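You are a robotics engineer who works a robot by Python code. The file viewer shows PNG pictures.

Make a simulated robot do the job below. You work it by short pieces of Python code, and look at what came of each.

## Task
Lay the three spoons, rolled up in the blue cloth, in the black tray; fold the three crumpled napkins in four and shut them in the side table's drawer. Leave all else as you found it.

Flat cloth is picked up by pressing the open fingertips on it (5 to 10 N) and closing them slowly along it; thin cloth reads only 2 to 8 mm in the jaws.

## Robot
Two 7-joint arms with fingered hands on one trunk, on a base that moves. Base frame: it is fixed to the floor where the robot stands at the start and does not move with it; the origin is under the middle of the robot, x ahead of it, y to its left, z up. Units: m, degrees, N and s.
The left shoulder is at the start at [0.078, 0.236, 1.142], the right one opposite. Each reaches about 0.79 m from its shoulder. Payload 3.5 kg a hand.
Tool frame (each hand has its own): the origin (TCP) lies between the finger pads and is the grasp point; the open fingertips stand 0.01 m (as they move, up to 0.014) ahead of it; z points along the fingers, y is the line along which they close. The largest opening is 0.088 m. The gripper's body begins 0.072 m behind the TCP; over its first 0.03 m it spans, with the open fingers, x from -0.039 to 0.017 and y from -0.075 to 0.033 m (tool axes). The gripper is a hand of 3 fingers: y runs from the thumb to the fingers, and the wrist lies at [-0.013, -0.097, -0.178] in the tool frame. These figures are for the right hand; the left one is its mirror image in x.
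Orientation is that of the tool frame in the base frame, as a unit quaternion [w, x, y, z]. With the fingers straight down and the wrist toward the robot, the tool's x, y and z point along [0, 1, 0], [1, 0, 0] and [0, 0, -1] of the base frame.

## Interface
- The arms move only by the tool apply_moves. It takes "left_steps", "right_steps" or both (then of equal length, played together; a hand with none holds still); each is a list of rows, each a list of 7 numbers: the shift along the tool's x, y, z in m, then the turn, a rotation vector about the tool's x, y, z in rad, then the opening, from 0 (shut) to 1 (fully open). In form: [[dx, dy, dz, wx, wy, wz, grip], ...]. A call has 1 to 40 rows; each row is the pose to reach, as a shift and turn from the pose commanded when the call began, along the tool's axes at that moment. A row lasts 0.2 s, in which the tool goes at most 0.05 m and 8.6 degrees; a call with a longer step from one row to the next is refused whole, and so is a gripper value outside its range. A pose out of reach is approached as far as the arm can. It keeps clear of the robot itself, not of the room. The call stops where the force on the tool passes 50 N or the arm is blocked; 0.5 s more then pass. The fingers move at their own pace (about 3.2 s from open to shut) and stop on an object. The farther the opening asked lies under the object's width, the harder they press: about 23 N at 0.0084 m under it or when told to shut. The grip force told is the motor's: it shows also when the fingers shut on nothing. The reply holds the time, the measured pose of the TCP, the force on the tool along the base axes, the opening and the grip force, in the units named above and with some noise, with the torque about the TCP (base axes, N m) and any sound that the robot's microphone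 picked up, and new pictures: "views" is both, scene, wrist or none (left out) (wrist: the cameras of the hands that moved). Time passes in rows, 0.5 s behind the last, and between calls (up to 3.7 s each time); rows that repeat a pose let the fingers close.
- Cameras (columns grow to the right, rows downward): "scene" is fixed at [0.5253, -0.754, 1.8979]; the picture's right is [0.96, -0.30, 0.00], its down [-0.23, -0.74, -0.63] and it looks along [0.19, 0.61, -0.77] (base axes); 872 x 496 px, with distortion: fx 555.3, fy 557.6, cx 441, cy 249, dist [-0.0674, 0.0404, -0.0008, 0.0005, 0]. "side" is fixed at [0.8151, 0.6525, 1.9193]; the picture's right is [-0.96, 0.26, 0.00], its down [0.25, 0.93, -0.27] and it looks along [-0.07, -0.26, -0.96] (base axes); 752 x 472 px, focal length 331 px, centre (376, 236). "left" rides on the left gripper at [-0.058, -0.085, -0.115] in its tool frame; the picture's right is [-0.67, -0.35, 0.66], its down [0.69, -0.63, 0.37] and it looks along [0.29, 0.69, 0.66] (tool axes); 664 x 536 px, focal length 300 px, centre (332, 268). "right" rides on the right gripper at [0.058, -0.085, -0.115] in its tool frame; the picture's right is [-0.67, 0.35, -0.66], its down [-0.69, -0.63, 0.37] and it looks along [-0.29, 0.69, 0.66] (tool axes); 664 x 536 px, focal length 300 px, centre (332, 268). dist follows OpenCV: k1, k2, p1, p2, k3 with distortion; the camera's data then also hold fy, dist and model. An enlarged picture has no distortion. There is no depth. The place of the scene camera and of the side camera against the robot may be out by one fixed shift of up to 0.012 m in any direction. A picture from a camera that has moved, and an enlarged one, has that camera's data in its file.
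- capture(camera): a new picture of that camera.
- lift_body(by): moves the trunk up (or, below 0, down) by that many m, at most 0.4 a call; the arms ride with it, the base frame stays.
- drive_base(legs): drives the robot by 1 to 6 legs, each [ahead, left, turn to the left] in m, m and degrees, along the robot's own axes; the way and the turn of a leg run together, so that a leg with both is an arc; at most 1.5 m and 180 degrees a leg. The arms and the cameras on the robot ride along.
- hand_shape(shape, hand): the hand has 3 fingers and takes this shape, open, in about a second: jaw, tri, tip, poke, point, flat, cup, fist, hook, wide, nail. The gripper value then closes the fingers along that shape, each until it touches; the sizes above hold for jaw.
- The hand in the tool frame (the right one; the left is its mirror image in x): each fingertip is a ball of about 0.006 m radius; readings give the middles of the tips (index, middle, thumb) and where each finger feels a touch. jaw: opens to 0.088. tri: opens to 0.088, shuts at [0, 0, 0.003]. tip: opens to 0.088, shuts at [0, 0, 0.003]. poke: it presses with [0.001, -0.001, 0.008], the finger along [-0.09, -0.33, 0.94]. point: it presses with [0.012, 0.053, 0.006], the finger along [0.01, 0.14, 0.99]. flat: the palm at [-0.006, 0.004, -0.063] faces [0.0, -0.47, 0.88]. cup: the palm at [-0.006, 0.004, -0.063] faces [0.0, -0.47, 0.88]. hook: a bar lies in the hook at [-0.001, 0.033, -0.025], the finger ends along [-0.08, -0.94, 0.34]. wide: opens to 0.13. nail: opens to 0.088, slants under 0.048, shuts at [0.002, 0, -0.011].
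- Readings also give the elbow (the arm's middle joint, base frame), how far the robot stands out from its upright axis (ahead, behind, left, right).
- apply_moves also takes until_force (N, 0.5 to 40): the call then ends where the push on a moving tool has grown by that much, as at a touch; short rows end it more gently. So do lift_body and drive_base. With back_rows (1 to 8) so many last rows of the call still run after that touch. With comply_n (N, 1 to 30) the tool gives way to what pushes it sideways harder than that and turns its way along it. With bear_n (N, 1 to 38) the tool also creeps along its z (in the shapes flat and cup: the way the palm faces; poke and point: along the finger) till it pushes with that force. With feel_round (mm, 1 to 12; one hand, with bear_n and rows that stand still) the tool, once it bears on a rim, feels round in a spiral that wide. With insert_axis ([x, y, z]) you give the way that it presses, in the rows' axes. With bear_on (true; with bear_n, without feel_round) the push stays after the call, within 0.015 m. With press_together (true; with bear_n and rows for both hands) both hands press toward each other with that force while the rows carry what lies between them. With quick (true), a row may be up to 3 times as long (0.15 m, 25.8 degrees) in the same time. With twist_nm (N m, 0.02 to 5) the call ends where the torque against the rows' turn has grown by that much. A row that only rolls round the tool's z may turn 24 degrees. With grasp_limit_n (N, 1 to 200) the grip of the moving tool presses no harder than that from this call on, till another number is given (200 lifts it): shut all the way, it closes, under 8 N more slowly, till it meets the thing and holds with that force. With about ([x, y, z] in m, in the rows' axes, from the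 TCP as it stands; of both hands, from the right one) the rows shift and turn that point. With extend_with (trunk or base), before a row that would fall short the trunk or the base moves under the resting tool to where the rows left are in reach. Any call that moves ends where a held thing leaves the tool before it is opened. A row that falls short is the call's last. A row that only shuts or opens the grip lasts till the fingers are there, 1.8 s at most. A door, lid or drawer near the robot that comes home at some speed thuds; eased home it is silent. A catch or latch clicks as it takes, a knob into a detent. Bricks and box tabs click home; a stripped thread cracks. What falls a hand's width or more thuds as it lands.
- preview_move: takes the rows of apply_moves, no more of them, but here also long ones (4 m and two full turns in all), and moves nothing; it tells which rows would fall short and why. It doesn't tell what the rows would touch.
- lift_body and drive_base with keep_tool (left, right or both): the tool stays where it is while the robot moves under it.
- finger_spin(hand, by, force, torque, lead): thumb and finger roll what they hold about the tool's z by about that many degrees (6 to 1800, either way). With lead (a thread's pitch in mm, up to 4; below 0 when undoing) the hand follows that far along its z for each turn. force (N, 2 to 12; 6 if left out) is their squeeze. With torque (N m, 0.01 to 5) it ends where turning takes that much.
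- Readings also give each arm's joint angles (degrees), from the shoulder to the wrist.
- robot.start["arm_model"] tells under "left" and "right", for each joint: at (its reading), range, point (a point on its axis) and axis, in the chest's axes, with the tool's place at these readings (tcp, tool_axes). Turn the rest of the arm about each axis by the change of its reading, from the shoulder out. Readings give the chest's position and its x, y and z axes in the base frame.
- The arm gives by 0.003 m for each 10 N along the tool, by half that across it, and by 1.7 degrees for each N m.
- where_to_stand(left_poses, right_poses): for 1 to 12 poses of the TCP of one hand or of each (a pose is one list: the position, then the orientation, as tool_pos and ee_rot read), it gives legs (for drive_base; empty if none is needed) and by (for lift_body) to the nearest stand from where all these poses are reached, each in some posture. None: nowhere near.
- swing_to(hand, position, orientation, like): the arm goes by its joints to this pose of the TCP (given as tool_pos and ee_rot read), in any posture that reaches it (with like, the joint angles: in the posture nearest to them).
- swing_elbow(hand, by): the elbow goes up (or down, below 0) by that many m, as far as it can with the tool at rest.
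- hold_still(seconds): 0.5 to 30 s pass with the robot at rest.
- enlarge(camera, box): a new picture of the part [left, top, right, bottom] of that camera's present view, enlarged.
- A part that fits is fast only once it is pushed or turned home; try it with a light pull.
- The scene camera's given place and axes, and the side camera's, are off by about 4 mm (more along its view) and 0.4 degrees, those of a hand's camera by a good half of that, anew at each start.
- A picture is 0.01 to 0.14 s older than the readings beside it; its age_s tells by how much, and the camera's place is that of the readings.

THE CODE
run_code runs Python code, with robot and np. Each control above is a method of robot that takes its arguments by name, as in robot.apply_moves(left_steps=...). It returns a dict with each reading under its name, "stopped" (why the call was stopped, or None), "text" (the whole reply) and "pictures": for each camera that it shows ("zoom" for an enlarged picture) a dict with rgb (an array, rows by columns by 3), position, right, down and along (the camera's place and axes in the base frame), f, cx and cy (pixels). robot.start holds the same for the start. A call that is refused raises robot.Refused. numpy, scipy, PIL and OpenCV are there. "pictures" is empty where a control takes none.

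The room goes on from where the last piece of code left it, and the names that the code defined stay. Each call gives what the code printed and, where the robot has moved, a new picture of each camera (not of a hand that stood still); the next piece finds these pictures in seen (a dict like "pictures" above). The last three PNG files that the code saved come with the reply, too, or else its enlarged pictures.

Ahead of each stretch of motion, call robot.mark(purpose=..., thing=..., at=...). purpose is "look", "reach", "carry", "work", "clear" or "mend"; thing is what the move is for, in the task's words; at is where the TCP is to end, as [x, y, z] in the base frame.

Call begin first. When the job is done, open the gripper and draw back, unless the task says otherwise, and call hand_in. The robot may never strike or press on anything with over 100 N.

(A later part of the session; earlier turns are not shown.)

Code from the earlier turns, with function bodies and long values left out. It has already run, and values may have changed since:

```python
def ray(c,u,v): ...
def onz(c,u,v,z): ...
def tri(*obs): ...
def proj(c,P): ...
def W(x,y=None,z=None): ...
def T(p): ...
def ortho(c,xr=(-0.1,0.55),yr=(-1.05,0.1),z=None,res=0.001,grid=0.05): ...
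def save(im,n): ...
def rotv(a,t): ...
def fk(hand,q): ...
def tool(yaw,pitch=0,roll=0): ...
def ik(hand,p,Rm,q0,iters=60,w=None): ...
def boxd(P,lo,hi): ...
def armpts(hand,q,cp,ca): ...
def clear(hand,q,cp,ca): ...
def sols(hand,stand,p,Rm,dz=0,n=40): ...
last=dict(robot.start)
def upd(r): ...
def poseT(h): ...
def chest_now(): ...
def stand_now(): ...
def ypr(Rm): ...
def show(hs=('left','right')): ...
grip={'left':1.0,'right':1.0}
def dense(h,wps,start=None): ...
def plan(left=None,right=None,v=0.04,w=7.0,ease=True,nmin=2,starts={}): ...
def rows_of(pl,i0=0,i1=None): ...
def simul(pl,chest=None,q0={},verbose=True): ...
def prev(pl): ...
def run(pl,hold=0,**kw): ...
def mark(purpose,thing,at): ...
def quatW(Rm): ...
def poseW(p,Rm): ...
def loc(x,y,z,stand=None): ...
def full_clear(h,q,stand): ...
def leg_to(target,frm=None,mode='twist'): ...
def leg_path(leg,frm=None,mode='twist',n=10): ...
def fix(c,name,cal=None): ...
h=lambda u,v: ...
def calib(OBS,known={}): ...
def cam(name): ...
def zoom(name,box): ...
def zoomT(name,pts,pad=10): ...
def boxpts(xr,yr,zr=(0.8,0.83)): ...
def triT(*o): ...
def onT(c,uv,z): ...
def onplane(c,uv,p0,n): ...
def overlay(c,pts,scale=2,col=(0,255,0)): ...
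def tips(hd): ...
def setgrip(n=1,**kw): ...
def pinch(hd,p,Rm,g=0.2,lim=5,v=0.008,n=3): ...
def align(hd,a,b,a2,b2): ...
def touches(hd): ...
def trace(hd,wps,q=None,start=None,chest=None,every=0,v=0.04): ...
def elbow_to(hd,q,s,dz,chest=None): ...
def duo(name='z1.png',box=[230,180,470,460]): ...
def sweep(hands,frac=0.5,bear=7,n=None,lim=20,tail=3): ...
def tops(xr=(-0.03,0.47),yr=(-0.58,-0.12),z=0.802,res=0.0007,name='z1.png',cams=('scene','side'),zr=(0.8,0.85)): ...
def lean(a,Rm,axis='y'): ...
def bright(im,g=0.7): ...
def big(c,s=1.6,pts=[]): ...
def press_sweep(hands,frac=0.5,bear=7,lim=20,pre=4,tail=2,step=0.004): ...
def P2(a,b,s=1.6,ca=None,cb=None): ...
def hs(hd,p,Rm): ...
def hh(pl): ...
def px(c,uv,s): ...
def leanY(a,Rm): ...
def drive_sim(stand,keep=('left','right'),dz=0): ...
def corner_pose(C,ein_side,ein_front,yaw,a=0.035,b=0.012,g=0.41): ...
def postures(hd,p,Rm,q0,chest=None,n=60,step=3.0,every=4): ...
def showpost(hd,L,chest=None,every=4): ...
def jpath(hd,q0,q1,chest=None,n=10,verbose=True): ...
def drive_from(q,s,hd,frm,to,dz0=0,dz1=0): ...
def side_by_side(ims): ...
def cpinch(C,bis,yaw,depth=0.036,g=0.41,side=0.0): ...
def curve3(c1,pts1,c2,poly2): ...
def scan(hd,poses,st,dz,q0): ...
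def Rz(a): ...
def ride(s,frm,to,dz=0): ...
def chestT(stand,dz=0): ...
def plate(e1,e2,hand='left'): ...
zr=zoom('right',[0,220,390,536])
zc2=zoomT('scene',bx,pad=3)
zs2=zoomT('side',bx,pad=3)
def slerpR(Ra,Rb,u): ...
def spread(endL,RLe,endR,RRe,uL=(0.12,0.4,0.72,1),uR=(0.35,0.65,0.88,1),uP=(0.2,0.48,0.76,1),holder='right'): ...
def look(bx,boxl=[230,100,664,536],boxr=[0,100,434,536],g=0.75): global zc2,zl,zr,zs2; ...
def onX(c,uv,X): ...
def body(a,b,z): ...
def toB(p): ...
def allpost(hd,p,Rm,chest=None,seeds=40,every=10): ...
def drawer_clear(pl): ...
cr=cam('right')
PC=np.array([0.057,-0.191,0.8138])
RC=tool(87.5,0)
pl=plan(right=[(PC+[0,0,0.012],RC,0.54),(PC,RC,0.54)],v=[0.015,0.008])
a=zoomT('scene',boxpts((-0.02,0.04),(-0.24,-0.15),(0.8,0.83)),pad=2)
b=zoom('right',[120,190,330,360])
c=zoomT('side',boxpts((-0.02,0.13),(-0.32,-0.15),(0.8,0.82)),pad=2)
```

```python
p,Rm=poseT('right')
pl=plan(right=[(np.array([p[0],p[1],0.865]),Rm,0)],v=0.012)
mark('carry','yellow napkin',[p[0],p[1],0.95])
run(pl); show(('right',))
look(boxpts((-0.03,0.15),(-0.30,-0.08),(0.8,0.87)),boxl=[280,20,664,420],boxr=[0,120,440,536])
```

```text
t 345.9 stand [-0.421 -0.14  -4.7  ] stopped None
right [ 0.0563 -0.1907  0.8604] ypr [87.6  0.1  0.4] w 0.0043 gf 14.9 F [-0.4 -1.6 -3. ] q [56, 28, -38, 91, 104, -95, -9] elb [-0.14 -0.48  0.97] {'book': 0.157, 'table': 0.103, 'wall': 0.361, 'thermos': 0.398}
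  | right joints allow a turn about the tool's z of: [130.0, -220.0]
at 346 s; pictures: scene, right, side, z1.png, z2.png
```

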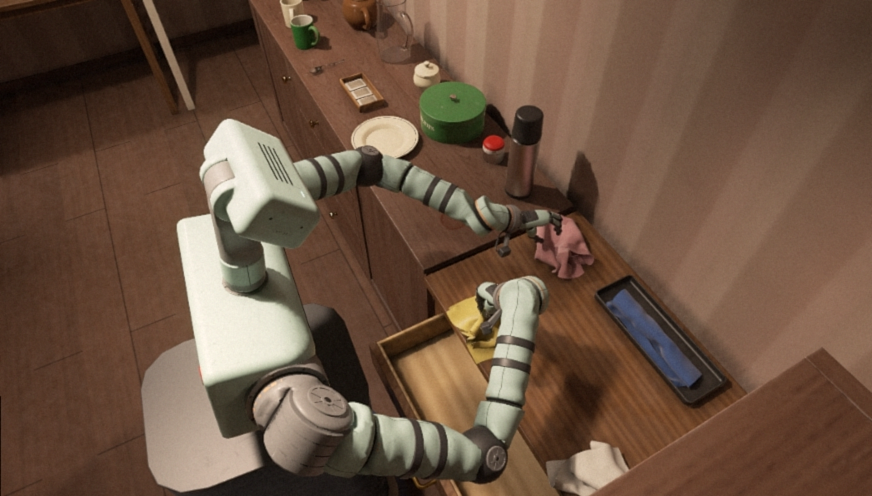

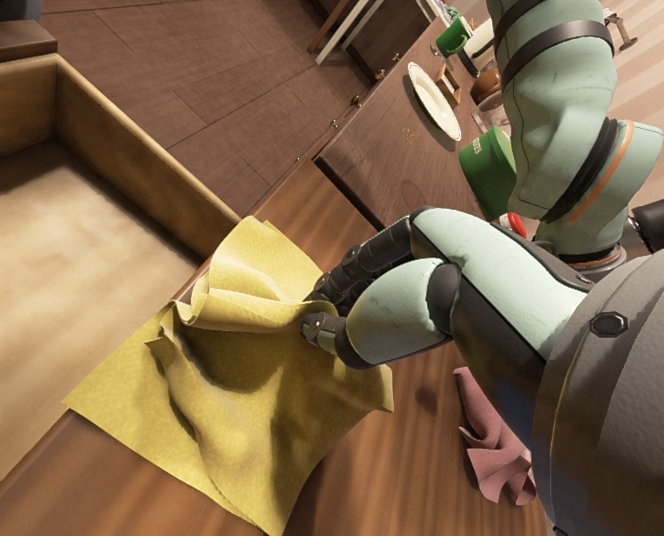

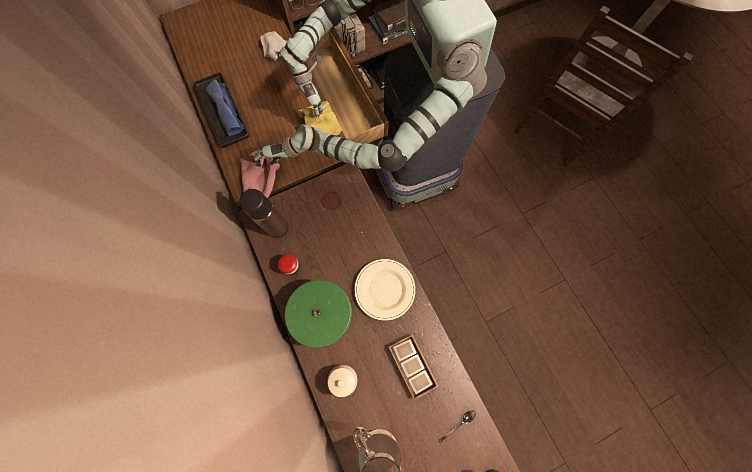

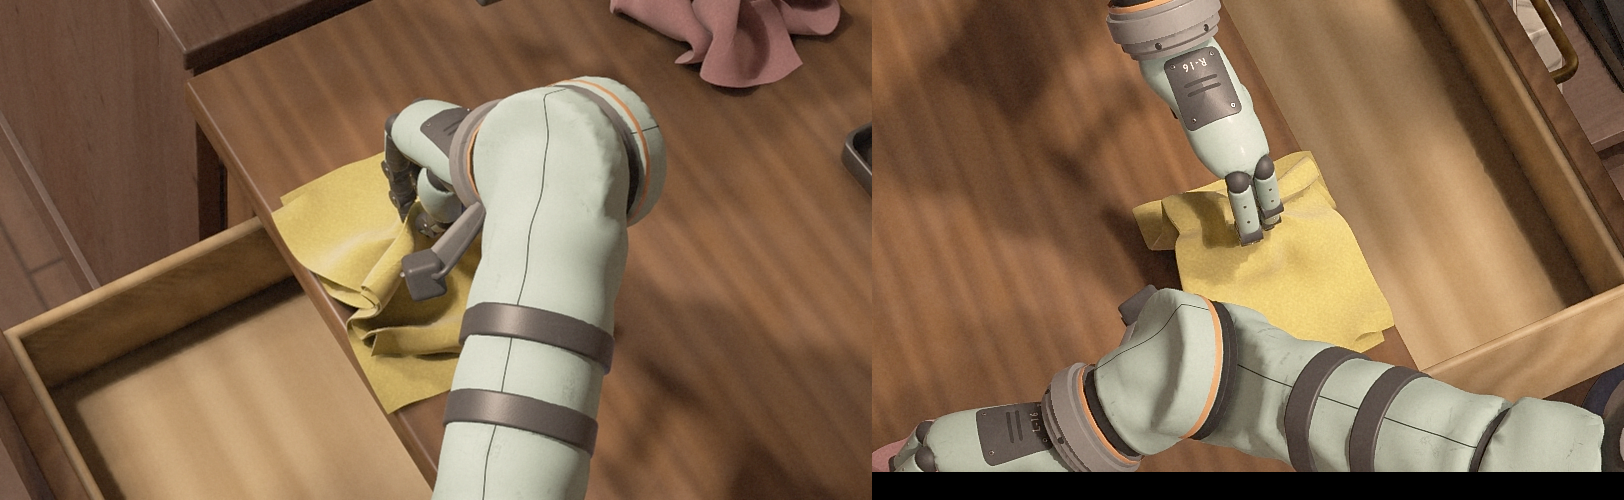

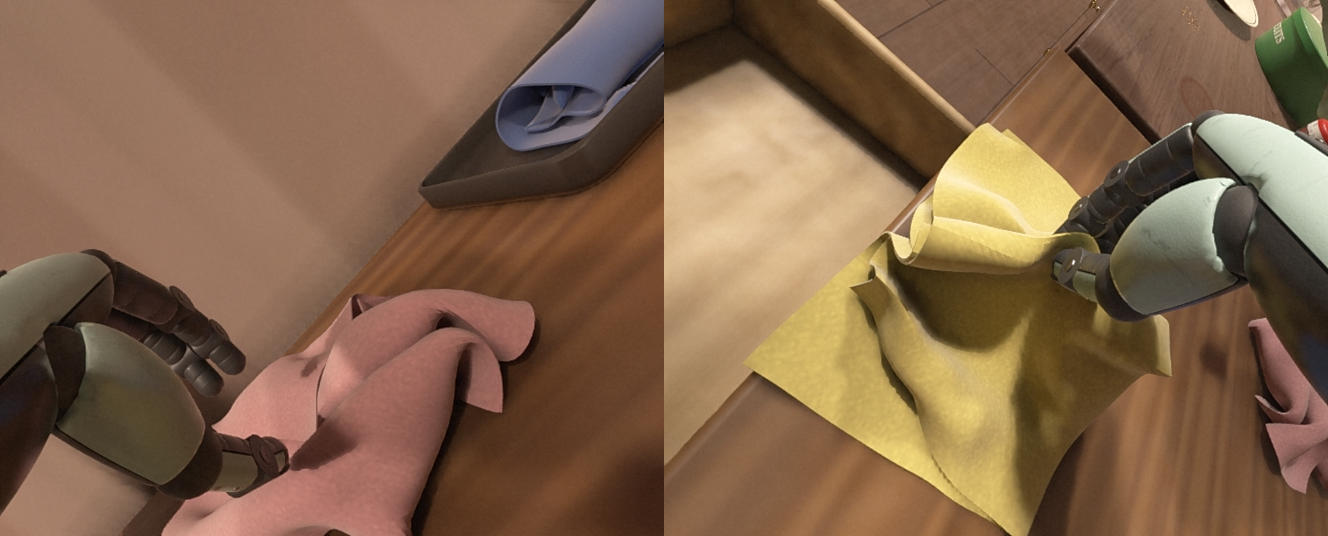

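```python
print('scene',[onT(zc2,uv,0.803).round(3) for uv in [(272,213),(283,200),(388,415)]])
print('side',[onT(zs2,(u-872,v),0.803).round(3) for u,v in [(1394,324),(1383,344),(1310,151),(1133,208),(1148,249)]])
print('right',[onT(zr,(u-664,v),0.803).round(3) for u,v in [(745,360),(990,124),(1010,130),(1030,535)]])
a=zoomT('scene',boxpts((-0.02,0.06),(-0.26,-0.11),(0.8,0.86)),pad=2); b=zoom('right',[110,190,350,390]); c=zoomT('side',boxpts((-0.02,0.13),(-0.30,-0.10),(0.8,0.86)),pad=2)
save(side_by_side([bright(a['rgb'],0.8),b['rgb']]),'z1.png'); save(bright(c['rgb'],0.8),'z2.png')
```

```text
scene [array([-0.001, -0.114,  0.803]), array([ 0.009, -0.109,  0.803]), array([-0.008, -0.263,  0.803])]
side [array([-0.001, -0.113,  0.803]), array([ 0.012, -0.102,  0.803]), array([-0.006, -0.26 ,  0.803]), array([ 0.119, -0.271,  0.803]), array([ 0.122, -0.237,  0.803])]
right [array([-0.006, -0.261,  0.803]), array([ 0.   , -0.114,  0.803]), array([ 0.011, -0.107,  0.803]), array([ 0.121, -0.267,  0.803])]
at 346 s; pictures: z1.png, z2.png
```

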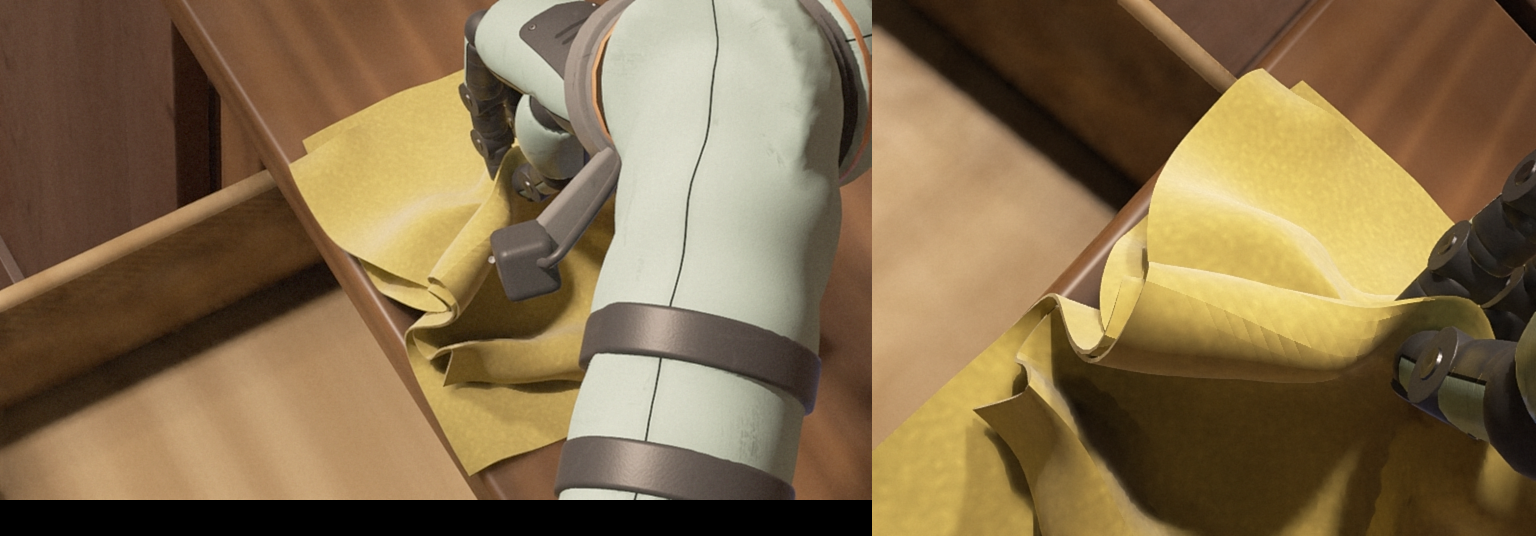

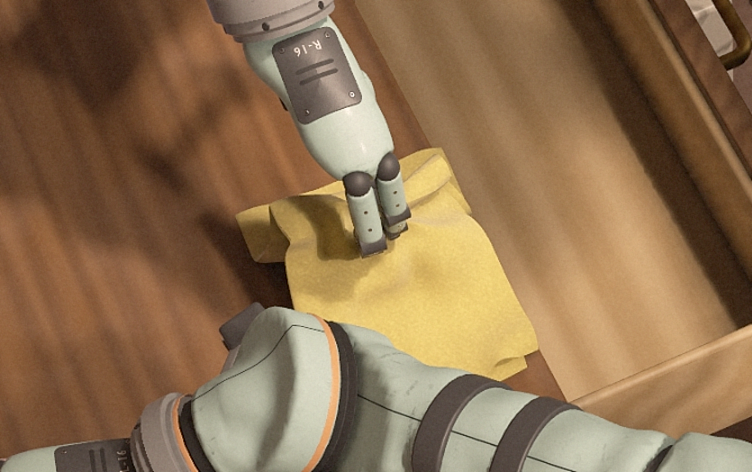

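```python
p,Rm=poseT('right')
pl=plan(right=[(np.array([0.055,-0.191,0.925]),Rm,0),(np.array([0.02,-0.185,0.952]),Rm,0),(np.array([-0.08,-0.16,0.945]),tool(90,0),0)],v=[0.018,0.02,0.025]); simul(pl); hh(pl)
mark('carry','yellow napkin',[-0.08,-0.16,0.945])
run(pl); show(('right',))
look(boxpts((-0.17,0.0),(-0.25,-0.08),(0.78,0.96)),boxl=[280,20,664,420],boxr=[0,120,440,536])
```

```text
right rows 12 bad [] {'book': 0.127, 'table': 0.1, 'wall': 0.358, 'thermos': 0.397} q end [ 60.  35. -42. 124. 107. -97.  22.] elb [-0.13 -0.51  1.  ] max dq 5.0
hand-hand 0.075 lowest body {'right': 0.871}
t 348.8 stand [-0.421 -0.14  -4.7  ] stopped None
right [-0.0803 -0.1601  0.9442] ypr [89.9 -0.  -0.3] w 0.0043 gf 15.3 F [ 0.3 -0.9 -1.8] q [60, 35, -43, 125, 107, -98, 23] elb [-0.13 -0.51  1.  ] {'book': 0.129, 'table': 0.175, 'wall': 0.439, 'thermos': 0.478}
  | right joints allow a turn about the tool's z of: [90.0, -90.0]
at 350 s; pictures: scene, right, side, z1.png, z2.png
```

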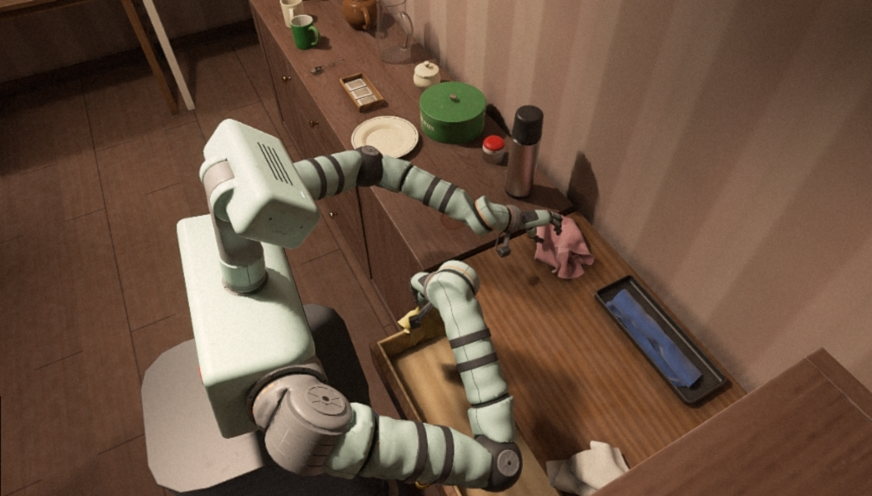

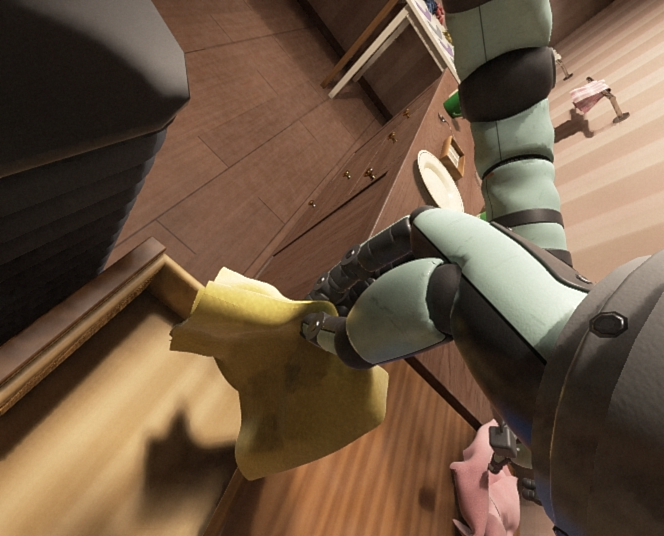

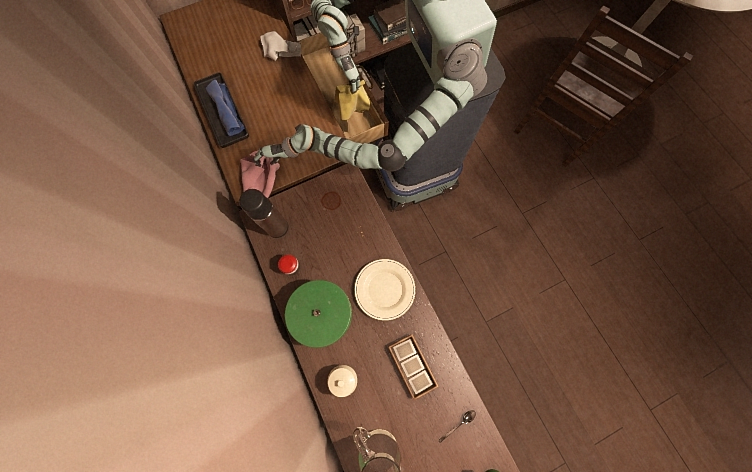

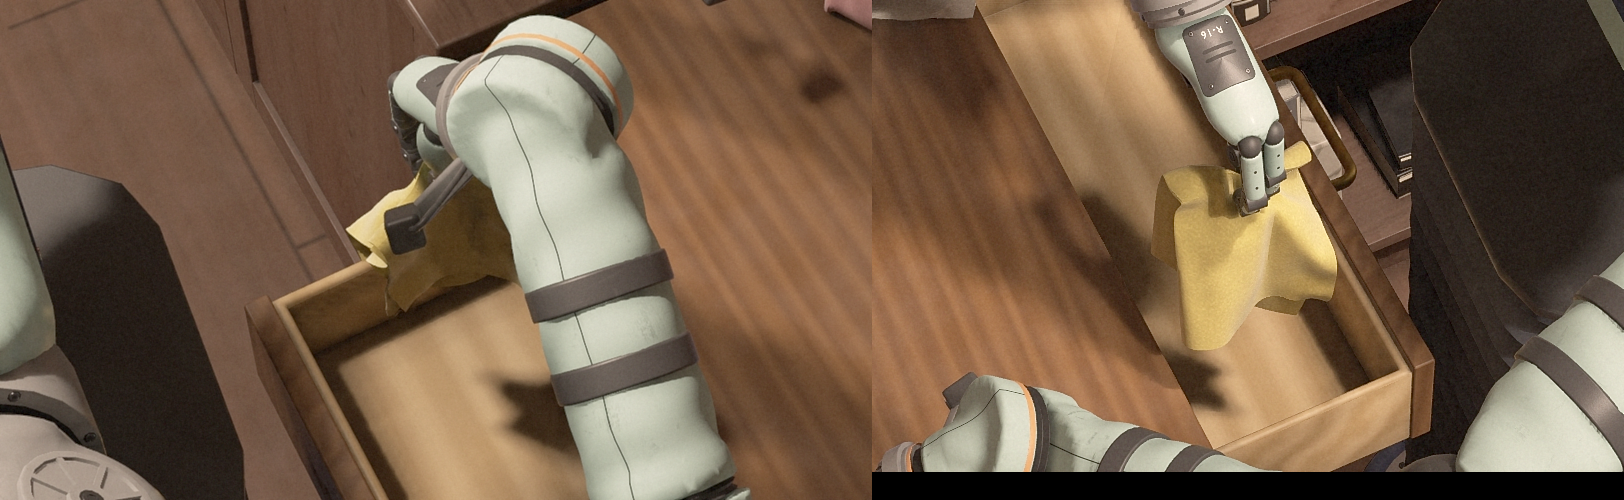

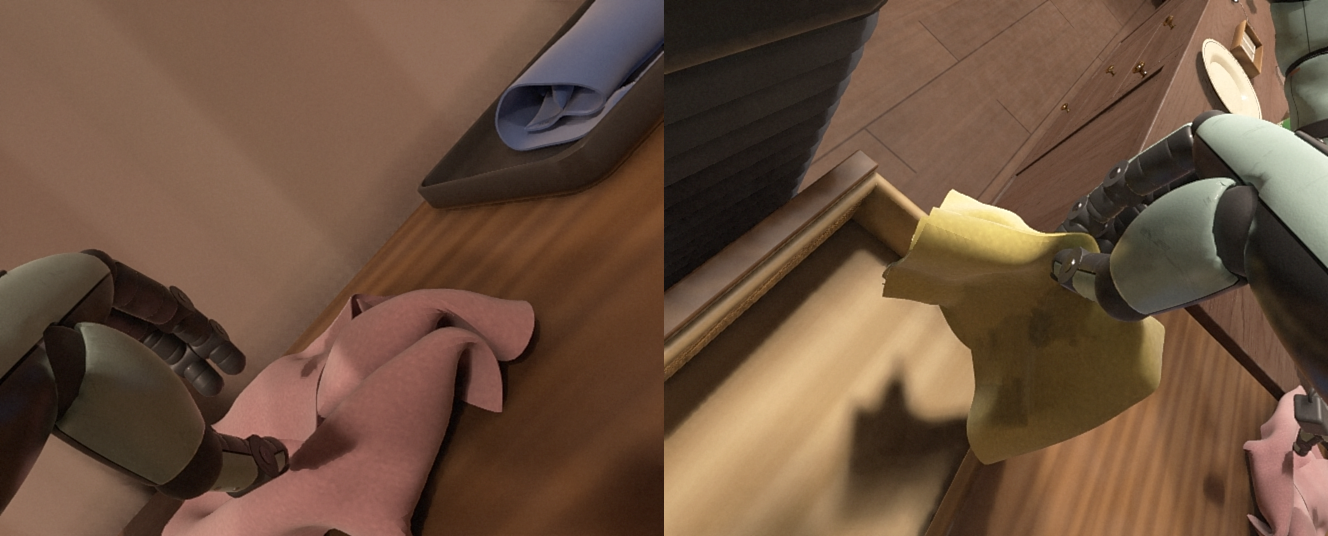

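```python
bx=boxpts((-0.16,-0.01),(-0.23,-0.09),(0.81,0.96))
a=zoomT('scene',bx,pad=0); b=zoom('right',[130,230,430,500]); c=zoomT('side',bx,pad=0); lc=cam('left')
save(side_by_side([bright(a['rgb'],0.7),bright(c['rgb'],0.7)]),'z1.png'); save(bright(b['rgb'],0.7),'z2.png')
print('rear corner -Y half',triT((zr,985-664,464),(zs2,1153-872,255)))
print('ridge rear end',triT((zr,1163-664,325),(zs2,1170-872,172)))
print('front corner',triT((zr,883-664,297),(zs2,1308-872,150)))
cr=cam('right'); print('floor corner',triT((cr,148,287),(zc2,318,352)))
```

```text
rear corner -Y half (array([-0.0212, -0.2153,  0.8416]), [0.0009, 0.0009])
ridge rear end (array([-0.0364, -0.1702,  0.9631]), [0.0064, 0.0064])
front corner (array([-0.1304, -0.1973,  0.9089]), [0.0096, 0.0096])
floor corner (array([-0.1584, -0.1188,  0.7367]), [0.0041, 0.0041])
at 350 s; pictures: z1.png, z2.png
```

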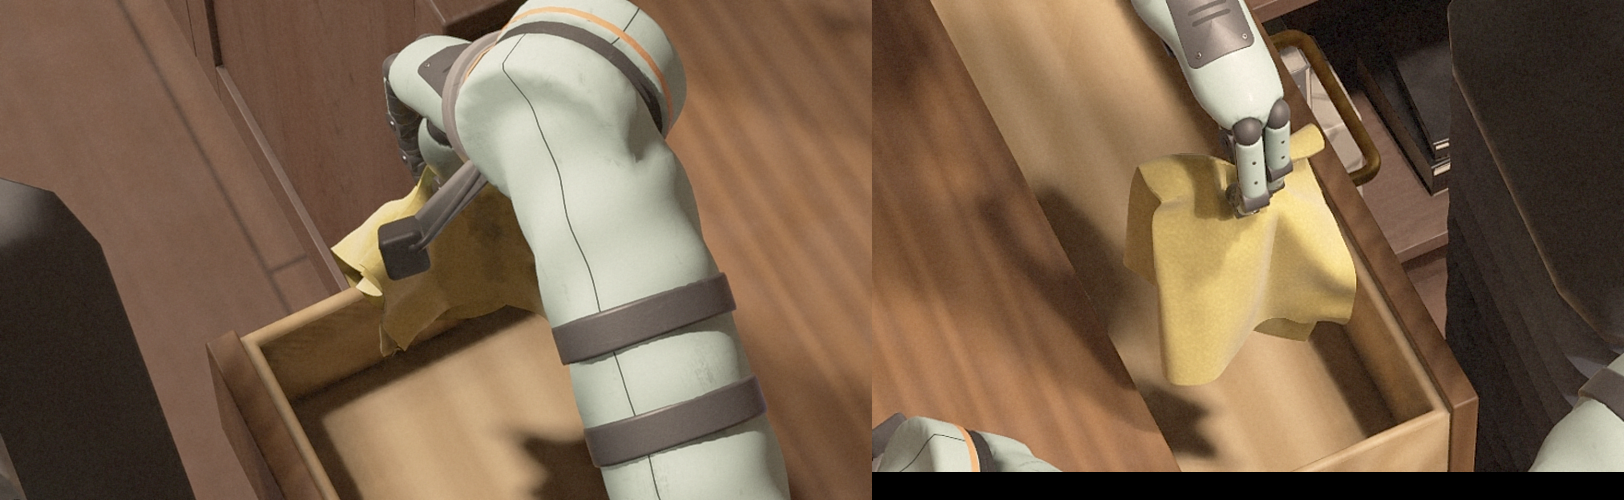

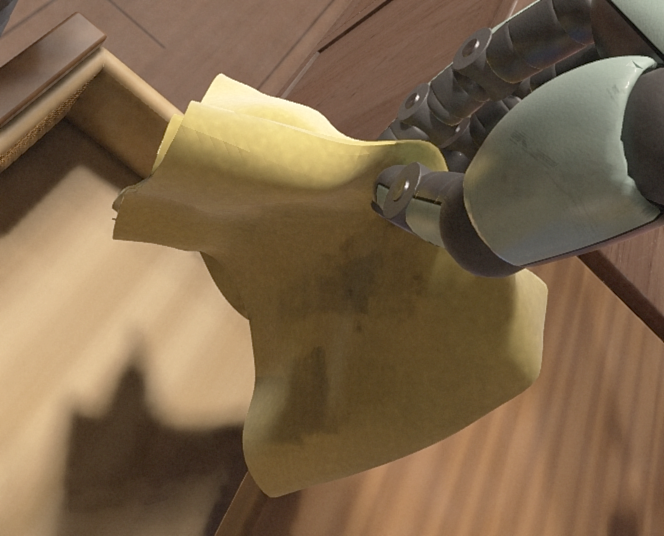

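```python
w1=[(np.array([-0.084,-0.19,0.86]),tool(90,0),0),(np.array([-0.085,-0.24,0.802]),tool(90,3),0),(np.array([-0.085,-0.31,0.782]),tool(90,6),0),(np.array([-0.085,-0.38,0.765]),tool(90,8),0)]
w2=[(np.array([-0.085,-0.45,0.738]),tool(90,5),0),(np.array([-0.085,-0.505,0.712]),tool(90,0),0)]
trace('right',w1+w2,every=2,v=0.025); pl=plan(right=w1+w2,v=0.025); drawer_clear(pl)
```

```text
0 [ 60.  35. -42. 125. 107. -97.  22.] [-0.13 -0.51  1.  ] 0.128
    2 [ 54.  35. -43. 125. 103. -96.  18.] [-0.15 -0.51  0.97] 0.122
    4 [ 46.  36. -43. 124.  98. -94.  10.] [-0.19 -0.53  0.94] 0.11
    6 [ 37.  38. -40. 122.  95. -91.  -2.] [-0.23 -0.54  0.92] 0.094
    8 [ 29.  41. -36. 120.  97. -87. -14.] [-0.26 -0.56  0.92] 0.074
    10 [ 23.  46. -30. 117. 103. -85. -25.] [-0.3  -0.58  0.92] 0.05
    12 [ 19.  50. -25. 113. 111. -84. -36.] [-0.32 -0.6   0.93] 0.033
    14 [ 15.  53. -20. 108. 117. -86. -46.] [-0.34 -0.61  0.94] 0.021
    16 [ 13.  55. -18. 102. 120. -88. -52.] [-0.35 -0.62  0.95] 0.014
    18 [ 12.  56. -17.  96. 120. -90. -58.] [-0.35 -0.62  0.95] 0.011
    20 [ 12.  56. -17.  92. 120. -91. -61.] [-0.35 -0.63  0.96] 0.01
right book 0.01 elbow-table 0.164 bad 0 q [ 12.  56. -17.  92. 120. -91. -61.] elb [-0.35 -0.63  0.96]
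drawer/table clearance {'right': 0.038}
at 350 s; pictures: none, as the robot has not moved
```

```python
for dz in (-0.07,-0.10,-0.12):
    q=elbow_to('right',np.array(last['right_joint angles'],float),poseT('right'),dz)
    trace('right',w1+w2,q=q,every=4,v=0.025)
```

```text
elbow [-0.16 -0.45  0.93] [  50.   20.  -29.  124.  111. -124.   30.]
    0 [  50.   20.  -29.  124.  111. -124.   30.] [-0.16 -0.45  0.93] 0.186
    4 [  34.   18.  -27.  123.  102. -124.   14.] [-0.23 -0.45  0.88] 0.182
    8 [  19.   18.  -17.  119.   99. -120.  -10.] [-0.31 -0.47  0.85] 0.168
    12 [  12.   26.   -4.  113.  111. -120.  -25.] [-0.34 -0.51  0.86] 0.127
    16 [  10.   31.    4.  102.  117. -123.  -38.] [-0.36 -0.54  0.87] 0.093
    20 [  11.   32.    9.   91.  113. -126.  -48.] [-0.35 -0.55  0.88] 0.038
right book 0.038 elbow-table 0.151 bad 0 q [  11.   32.    9.   91.  113. -126.  -48.] elb [-0.35 -0.55  0.88]
  elbow [-0.18 -0.4   0.9 ] [  44.    9.  -22.  124.  118. -145.   39.]
    0 [  44.    9.  -22.  124.  118. -145.   39.] [-0.18 -0.4   0.9 ] 0.235
    4 [  28.    3.  -18.  123.  109. -150.   22.] [-0.26 -0.38  0.85] 0.254
    8 [  15.   -2.   -4.  119.  106. -151.   -2.] [-0.32 -0.37  0.83] 0.255
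    12 [  13.    7.    9.  113.  119. -151.  -12.] [-0.34 -0.42  0.83] 0.181
    16 [  13.   14.   19.  102.  125. -155.  -22.] [-0.34 -0.46  0.84] 0.093
    20 [  16.   15.   27.   92.  119. -161.  -32.] [-0.32 -0.47  0.85] 0.038
right book 0.038 elbow-table 0.152 bad 0 q [  16.   15.   27.   92.  119. -161.  -32.] elb [-0.32 -0.47  0.85]
  elbow [-0.2  -0.37  0.89] [  42.    1.  -18.  124.  129. -165.   51.]
    0 [  42.    1.  -18.  124.  129. -165.   51.] [-0.2  -0.37  0.89] 0.255
    4 [  27.   -3.  -15.  123.  115. -162.   28.] [-0.27 -0.35  0.85] 0.255
    8 [  15.   -7.   -0.  119.  110. -162.    3.] [-0.33 -0.34  0.84] 0.255
    12 [  14.    3.   12.  113.  124. -161.   -6.] [-0.33 -0.4   0.83] 0.181
    16 [  14.   12.   21.  102.  129. -162.  -17.] [-0.33 -0.45  0.84] 0.093
    20 [  16.   15.   28.   92.  120. -162.  -31.] [-0.32 -0.47  0.85] 0.038
right book 0.038 elbow-table 0.154 bad 0 q [  16.   15.   28.   92.  120. -162.  -31.] elb [-0.32 -0.47  0.85]
at 350 s; pictures: none, as the robot has not moved
```

```python
mark('work','yellow napkin',w2[-1][0])
upd(robot.swing_elbow(hand='right',by=-0.06)); show(('right',))
trace('right',w1+w2,v=0.025)
pl=plan(right=w1,v=[0.03,0.025,0.02,0.02]); run(pl); show(('right',))
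look(boxpts((-0.17,0.0),(-0.42,-0.2),(0.69,0.78)),boxl=[280,20,664,420],boxr=[0,120,440,536],g=0.7)
```

```text
t 350.3 stand [-0.421 -0.14  -4.7  ] stopped None
right [-0.0799 -0.1597  0.9445] ypr [89.9  0.1 -0. ] w 0.0043 gf 15.1 F [ 0.8 -0.7 -2.5] q [51, 22, -31, 125, 111, -120, 29] elb [-0.15 -0.46  0.94] {'book': 0.176, 'table': 0.146, 'wall': 0.486, 'thermos': 0.477}
right book 0.038 elbow-table 0.153 bad 0 q [  10.   36.    5.   91.  114. -120.  -50.] elb [-0.36 -0.56  0.89]
t 354.2 stand [-0.421 -0.14  -4.7  ] stopped None
right [-0.084  -0.3818  0.7653] ypr [90.   7.6 -0. ] w 0.0043 gf 15.1 F [-0.3 -1.  -2.3] q [11, 31, -2, 109, 115, -116, -32] elb [-0.35 -0.54  0.87] {'book': 0.099, 'table': 0.057, 'wall': 0.409, 'thermos': 0.643}
  | right joints allow a turn about the tool's z of: [100.0, -200.0]
at 354 s; pictures: scene, right, side, z1.png, z2.png
```

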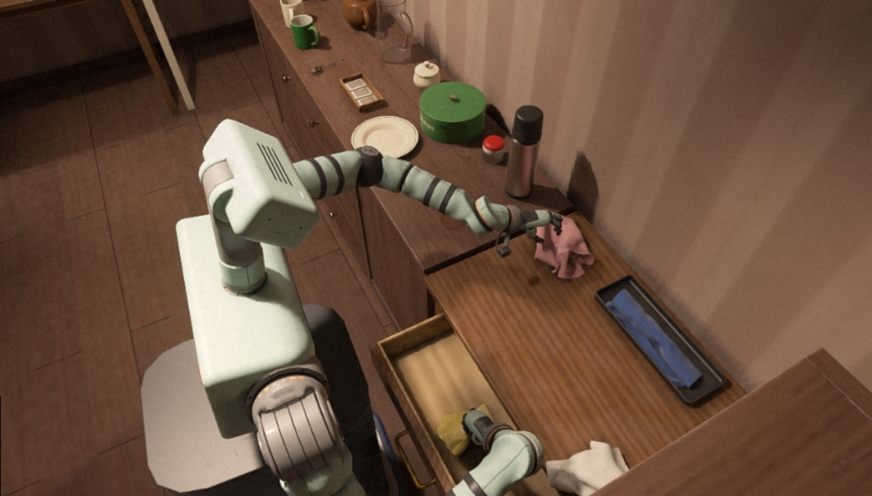

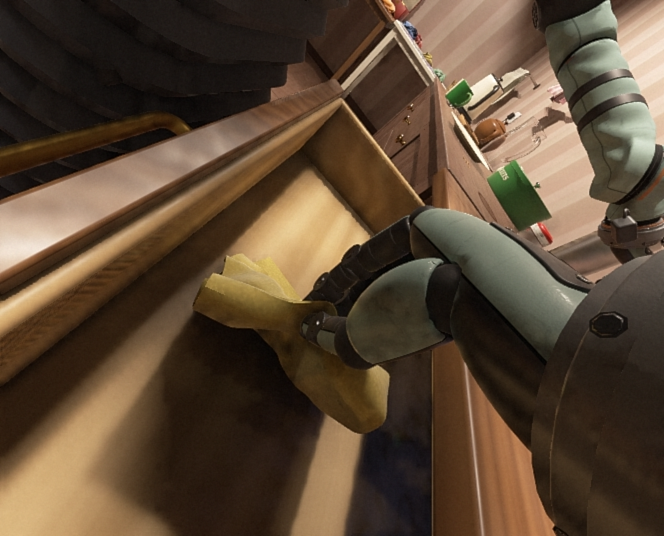

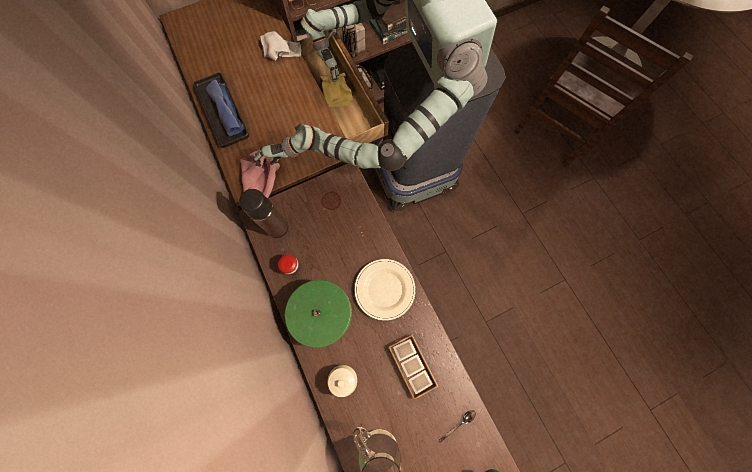

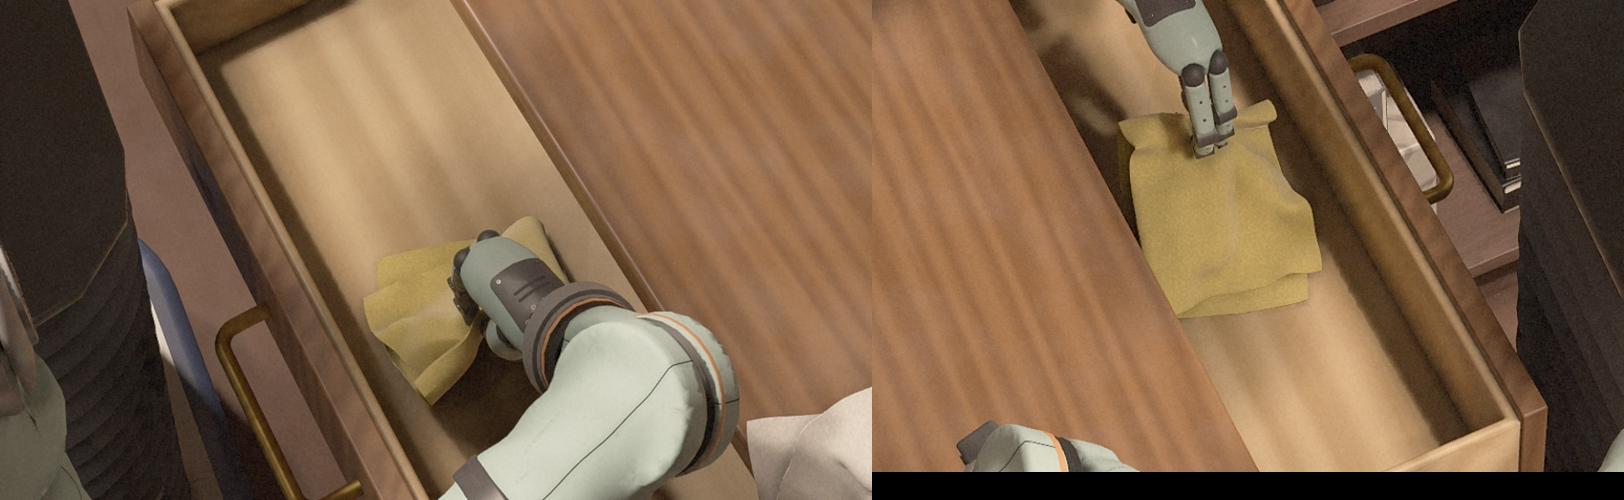

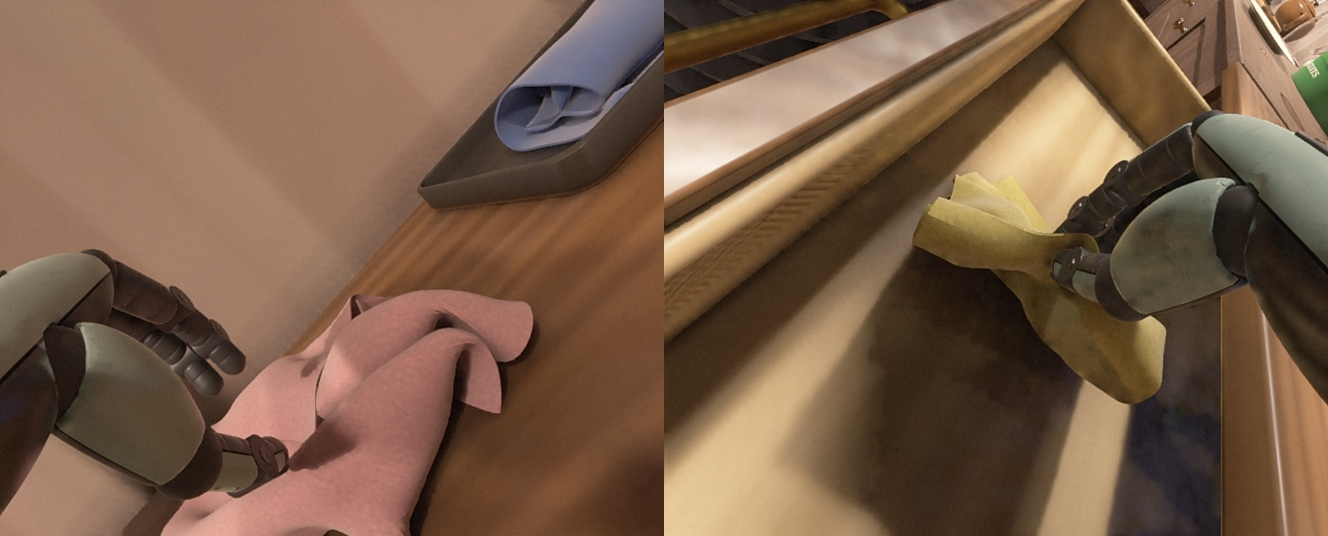

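```python
w2=[(np.array([-0.083,-0.45,0.738]),tool(90,5),0),(np.array([-0.082,-0.505,0.709]),tool(90,1),0)]
pl=plan(right=w2,v=[0.02,0.018]); simul(pl); run(pl); show(('right',))
look(boxpts((-0.17,0.0),(-0.54,-0.36),(0.69,0.73)),boxl=[280,20,664,420],boxr=[0,120,440,536],g=0.6)
```

```text
right rows 9 bad [] {'book': 0.035, 'table': 0.026, 'wall': 0.345, 'thermos': 0.642} q end [  11.   35.    6.   90.  114. -121.  -51.] elb [-0.35 -0.56  0.89] max dq 3.0
t 356.4 stand [-0.421 -0.14  -4.7  ] stopped None
right [-0.0822 -0.5046  0.7089] ypr [90.3  1.5 -0. ] w 0.0043 gf 15.0 F [-0.4 -0.6 -2.3] q [11, 35, 6, 90, 115, -121, -50] elb [-0.36 -0.56  0.88] {'book': 0.035, 'table': 0.029, 'wall': 0.345, 'thermos': 0.733}
  | right joints allow a turn about the tool's z of: [110.0, -180.0]
at 356 s; pictures: scene, right, side, z1.png, z2.png
```

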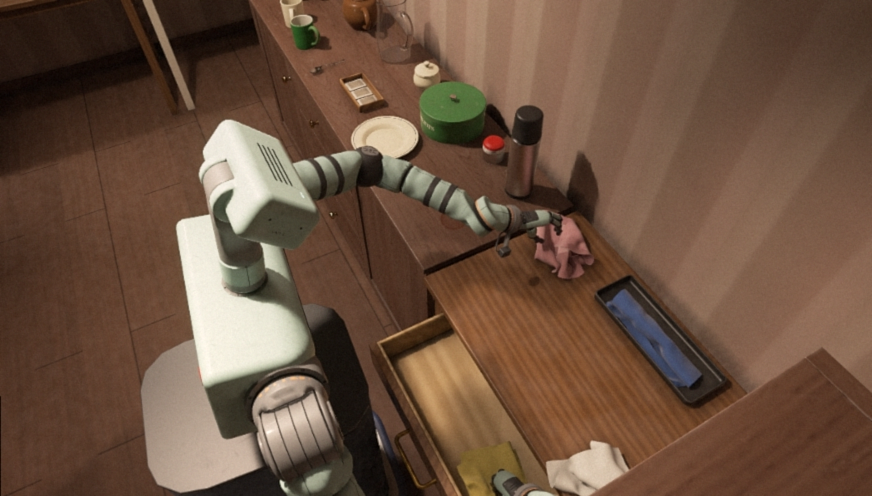

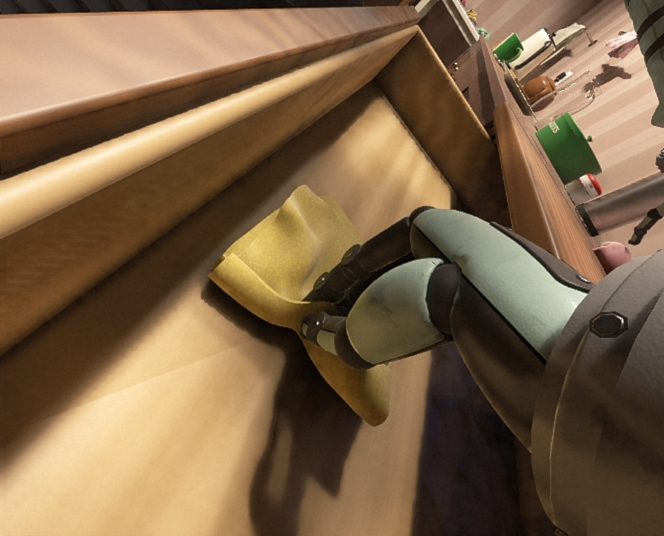

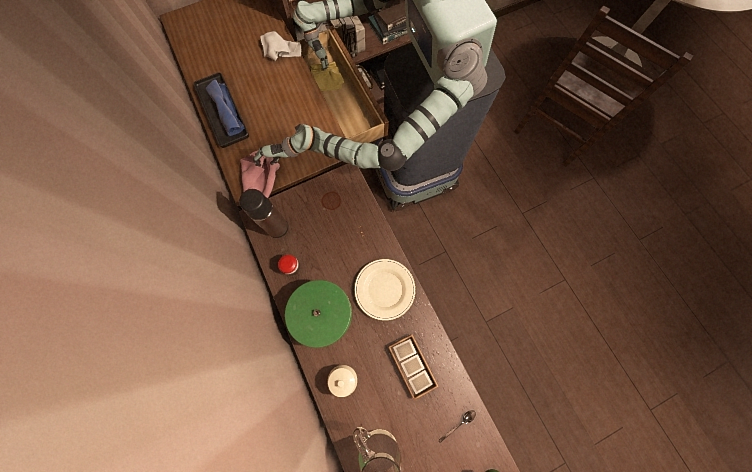

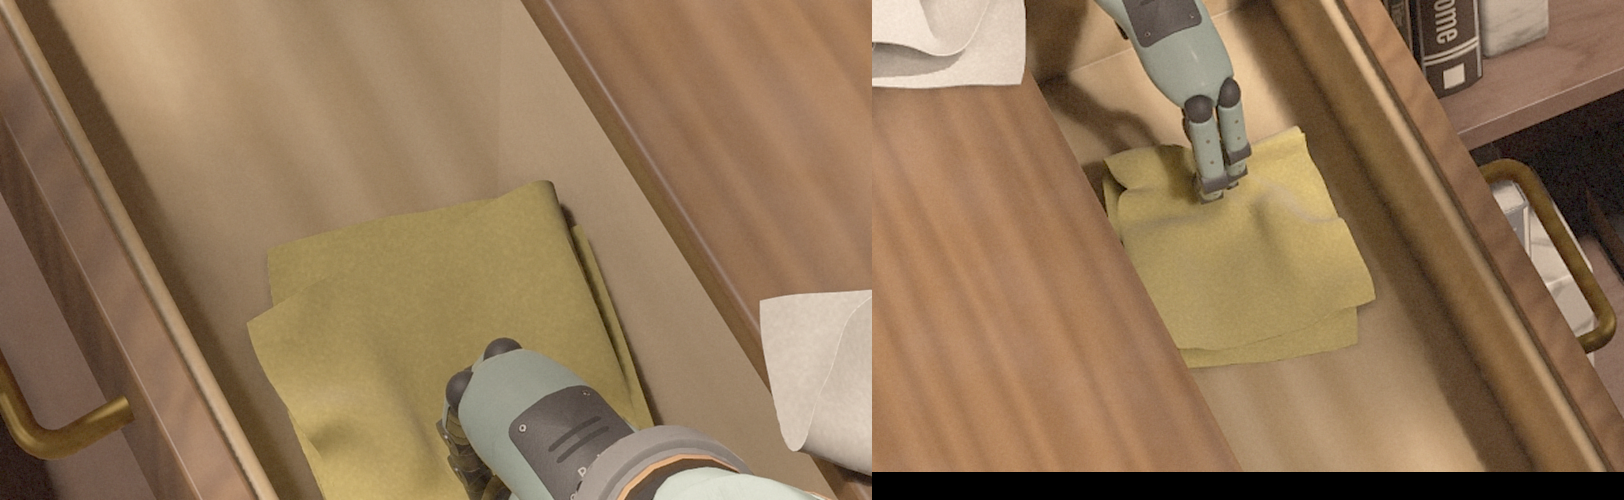

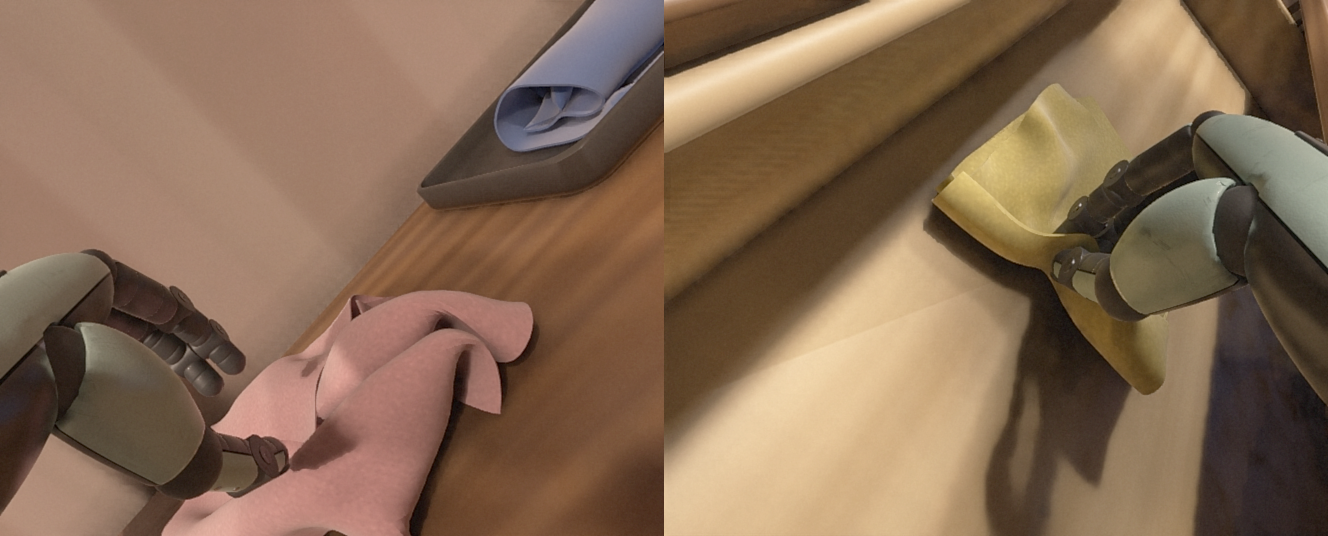

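```python
p,Rm=poseT('right')
mark('clear','yellow napkin',[-0.08,-0.46,0.85])
n=6; rr=[[*map(float,Rm.T@(np.array([0,-0.012,0.002])*(i+1)/n)),0,0,0,0.4*(i+1)/n] for i in range(n)]
upd(robot.apply_moves(right_steps=rr)); grip['right']=0.4
look(boxpts((-0.17,0.0),(-0.54,-0.36),(0.69,0.73)),boxl=[280,20,664,420],boxr=[0,120,440,536],g=0.6); show(('right',))
```

```text
t 358.0 stand [-0.421 -0.14  -4.7  ] stopped None
right [-0.0821 -0.516   0.7109] ypr [90.3  1.4 -0.1] w 0.0338 gf 0.1 F [ 0.4 -0.2 -2.1] q [11, 36, 7, 89, 116, -122, -51] elb [-0.35 -0.56  0.89] {'book': 0.024, 'table': 0.031, 'wall': 0.334, 'thermos': 0.743}
  | right joints allow a turn about the tool's z of: [120.0, -170.0]
at 358 s; pictures: scene, right, side, z1.png, z2.png
```

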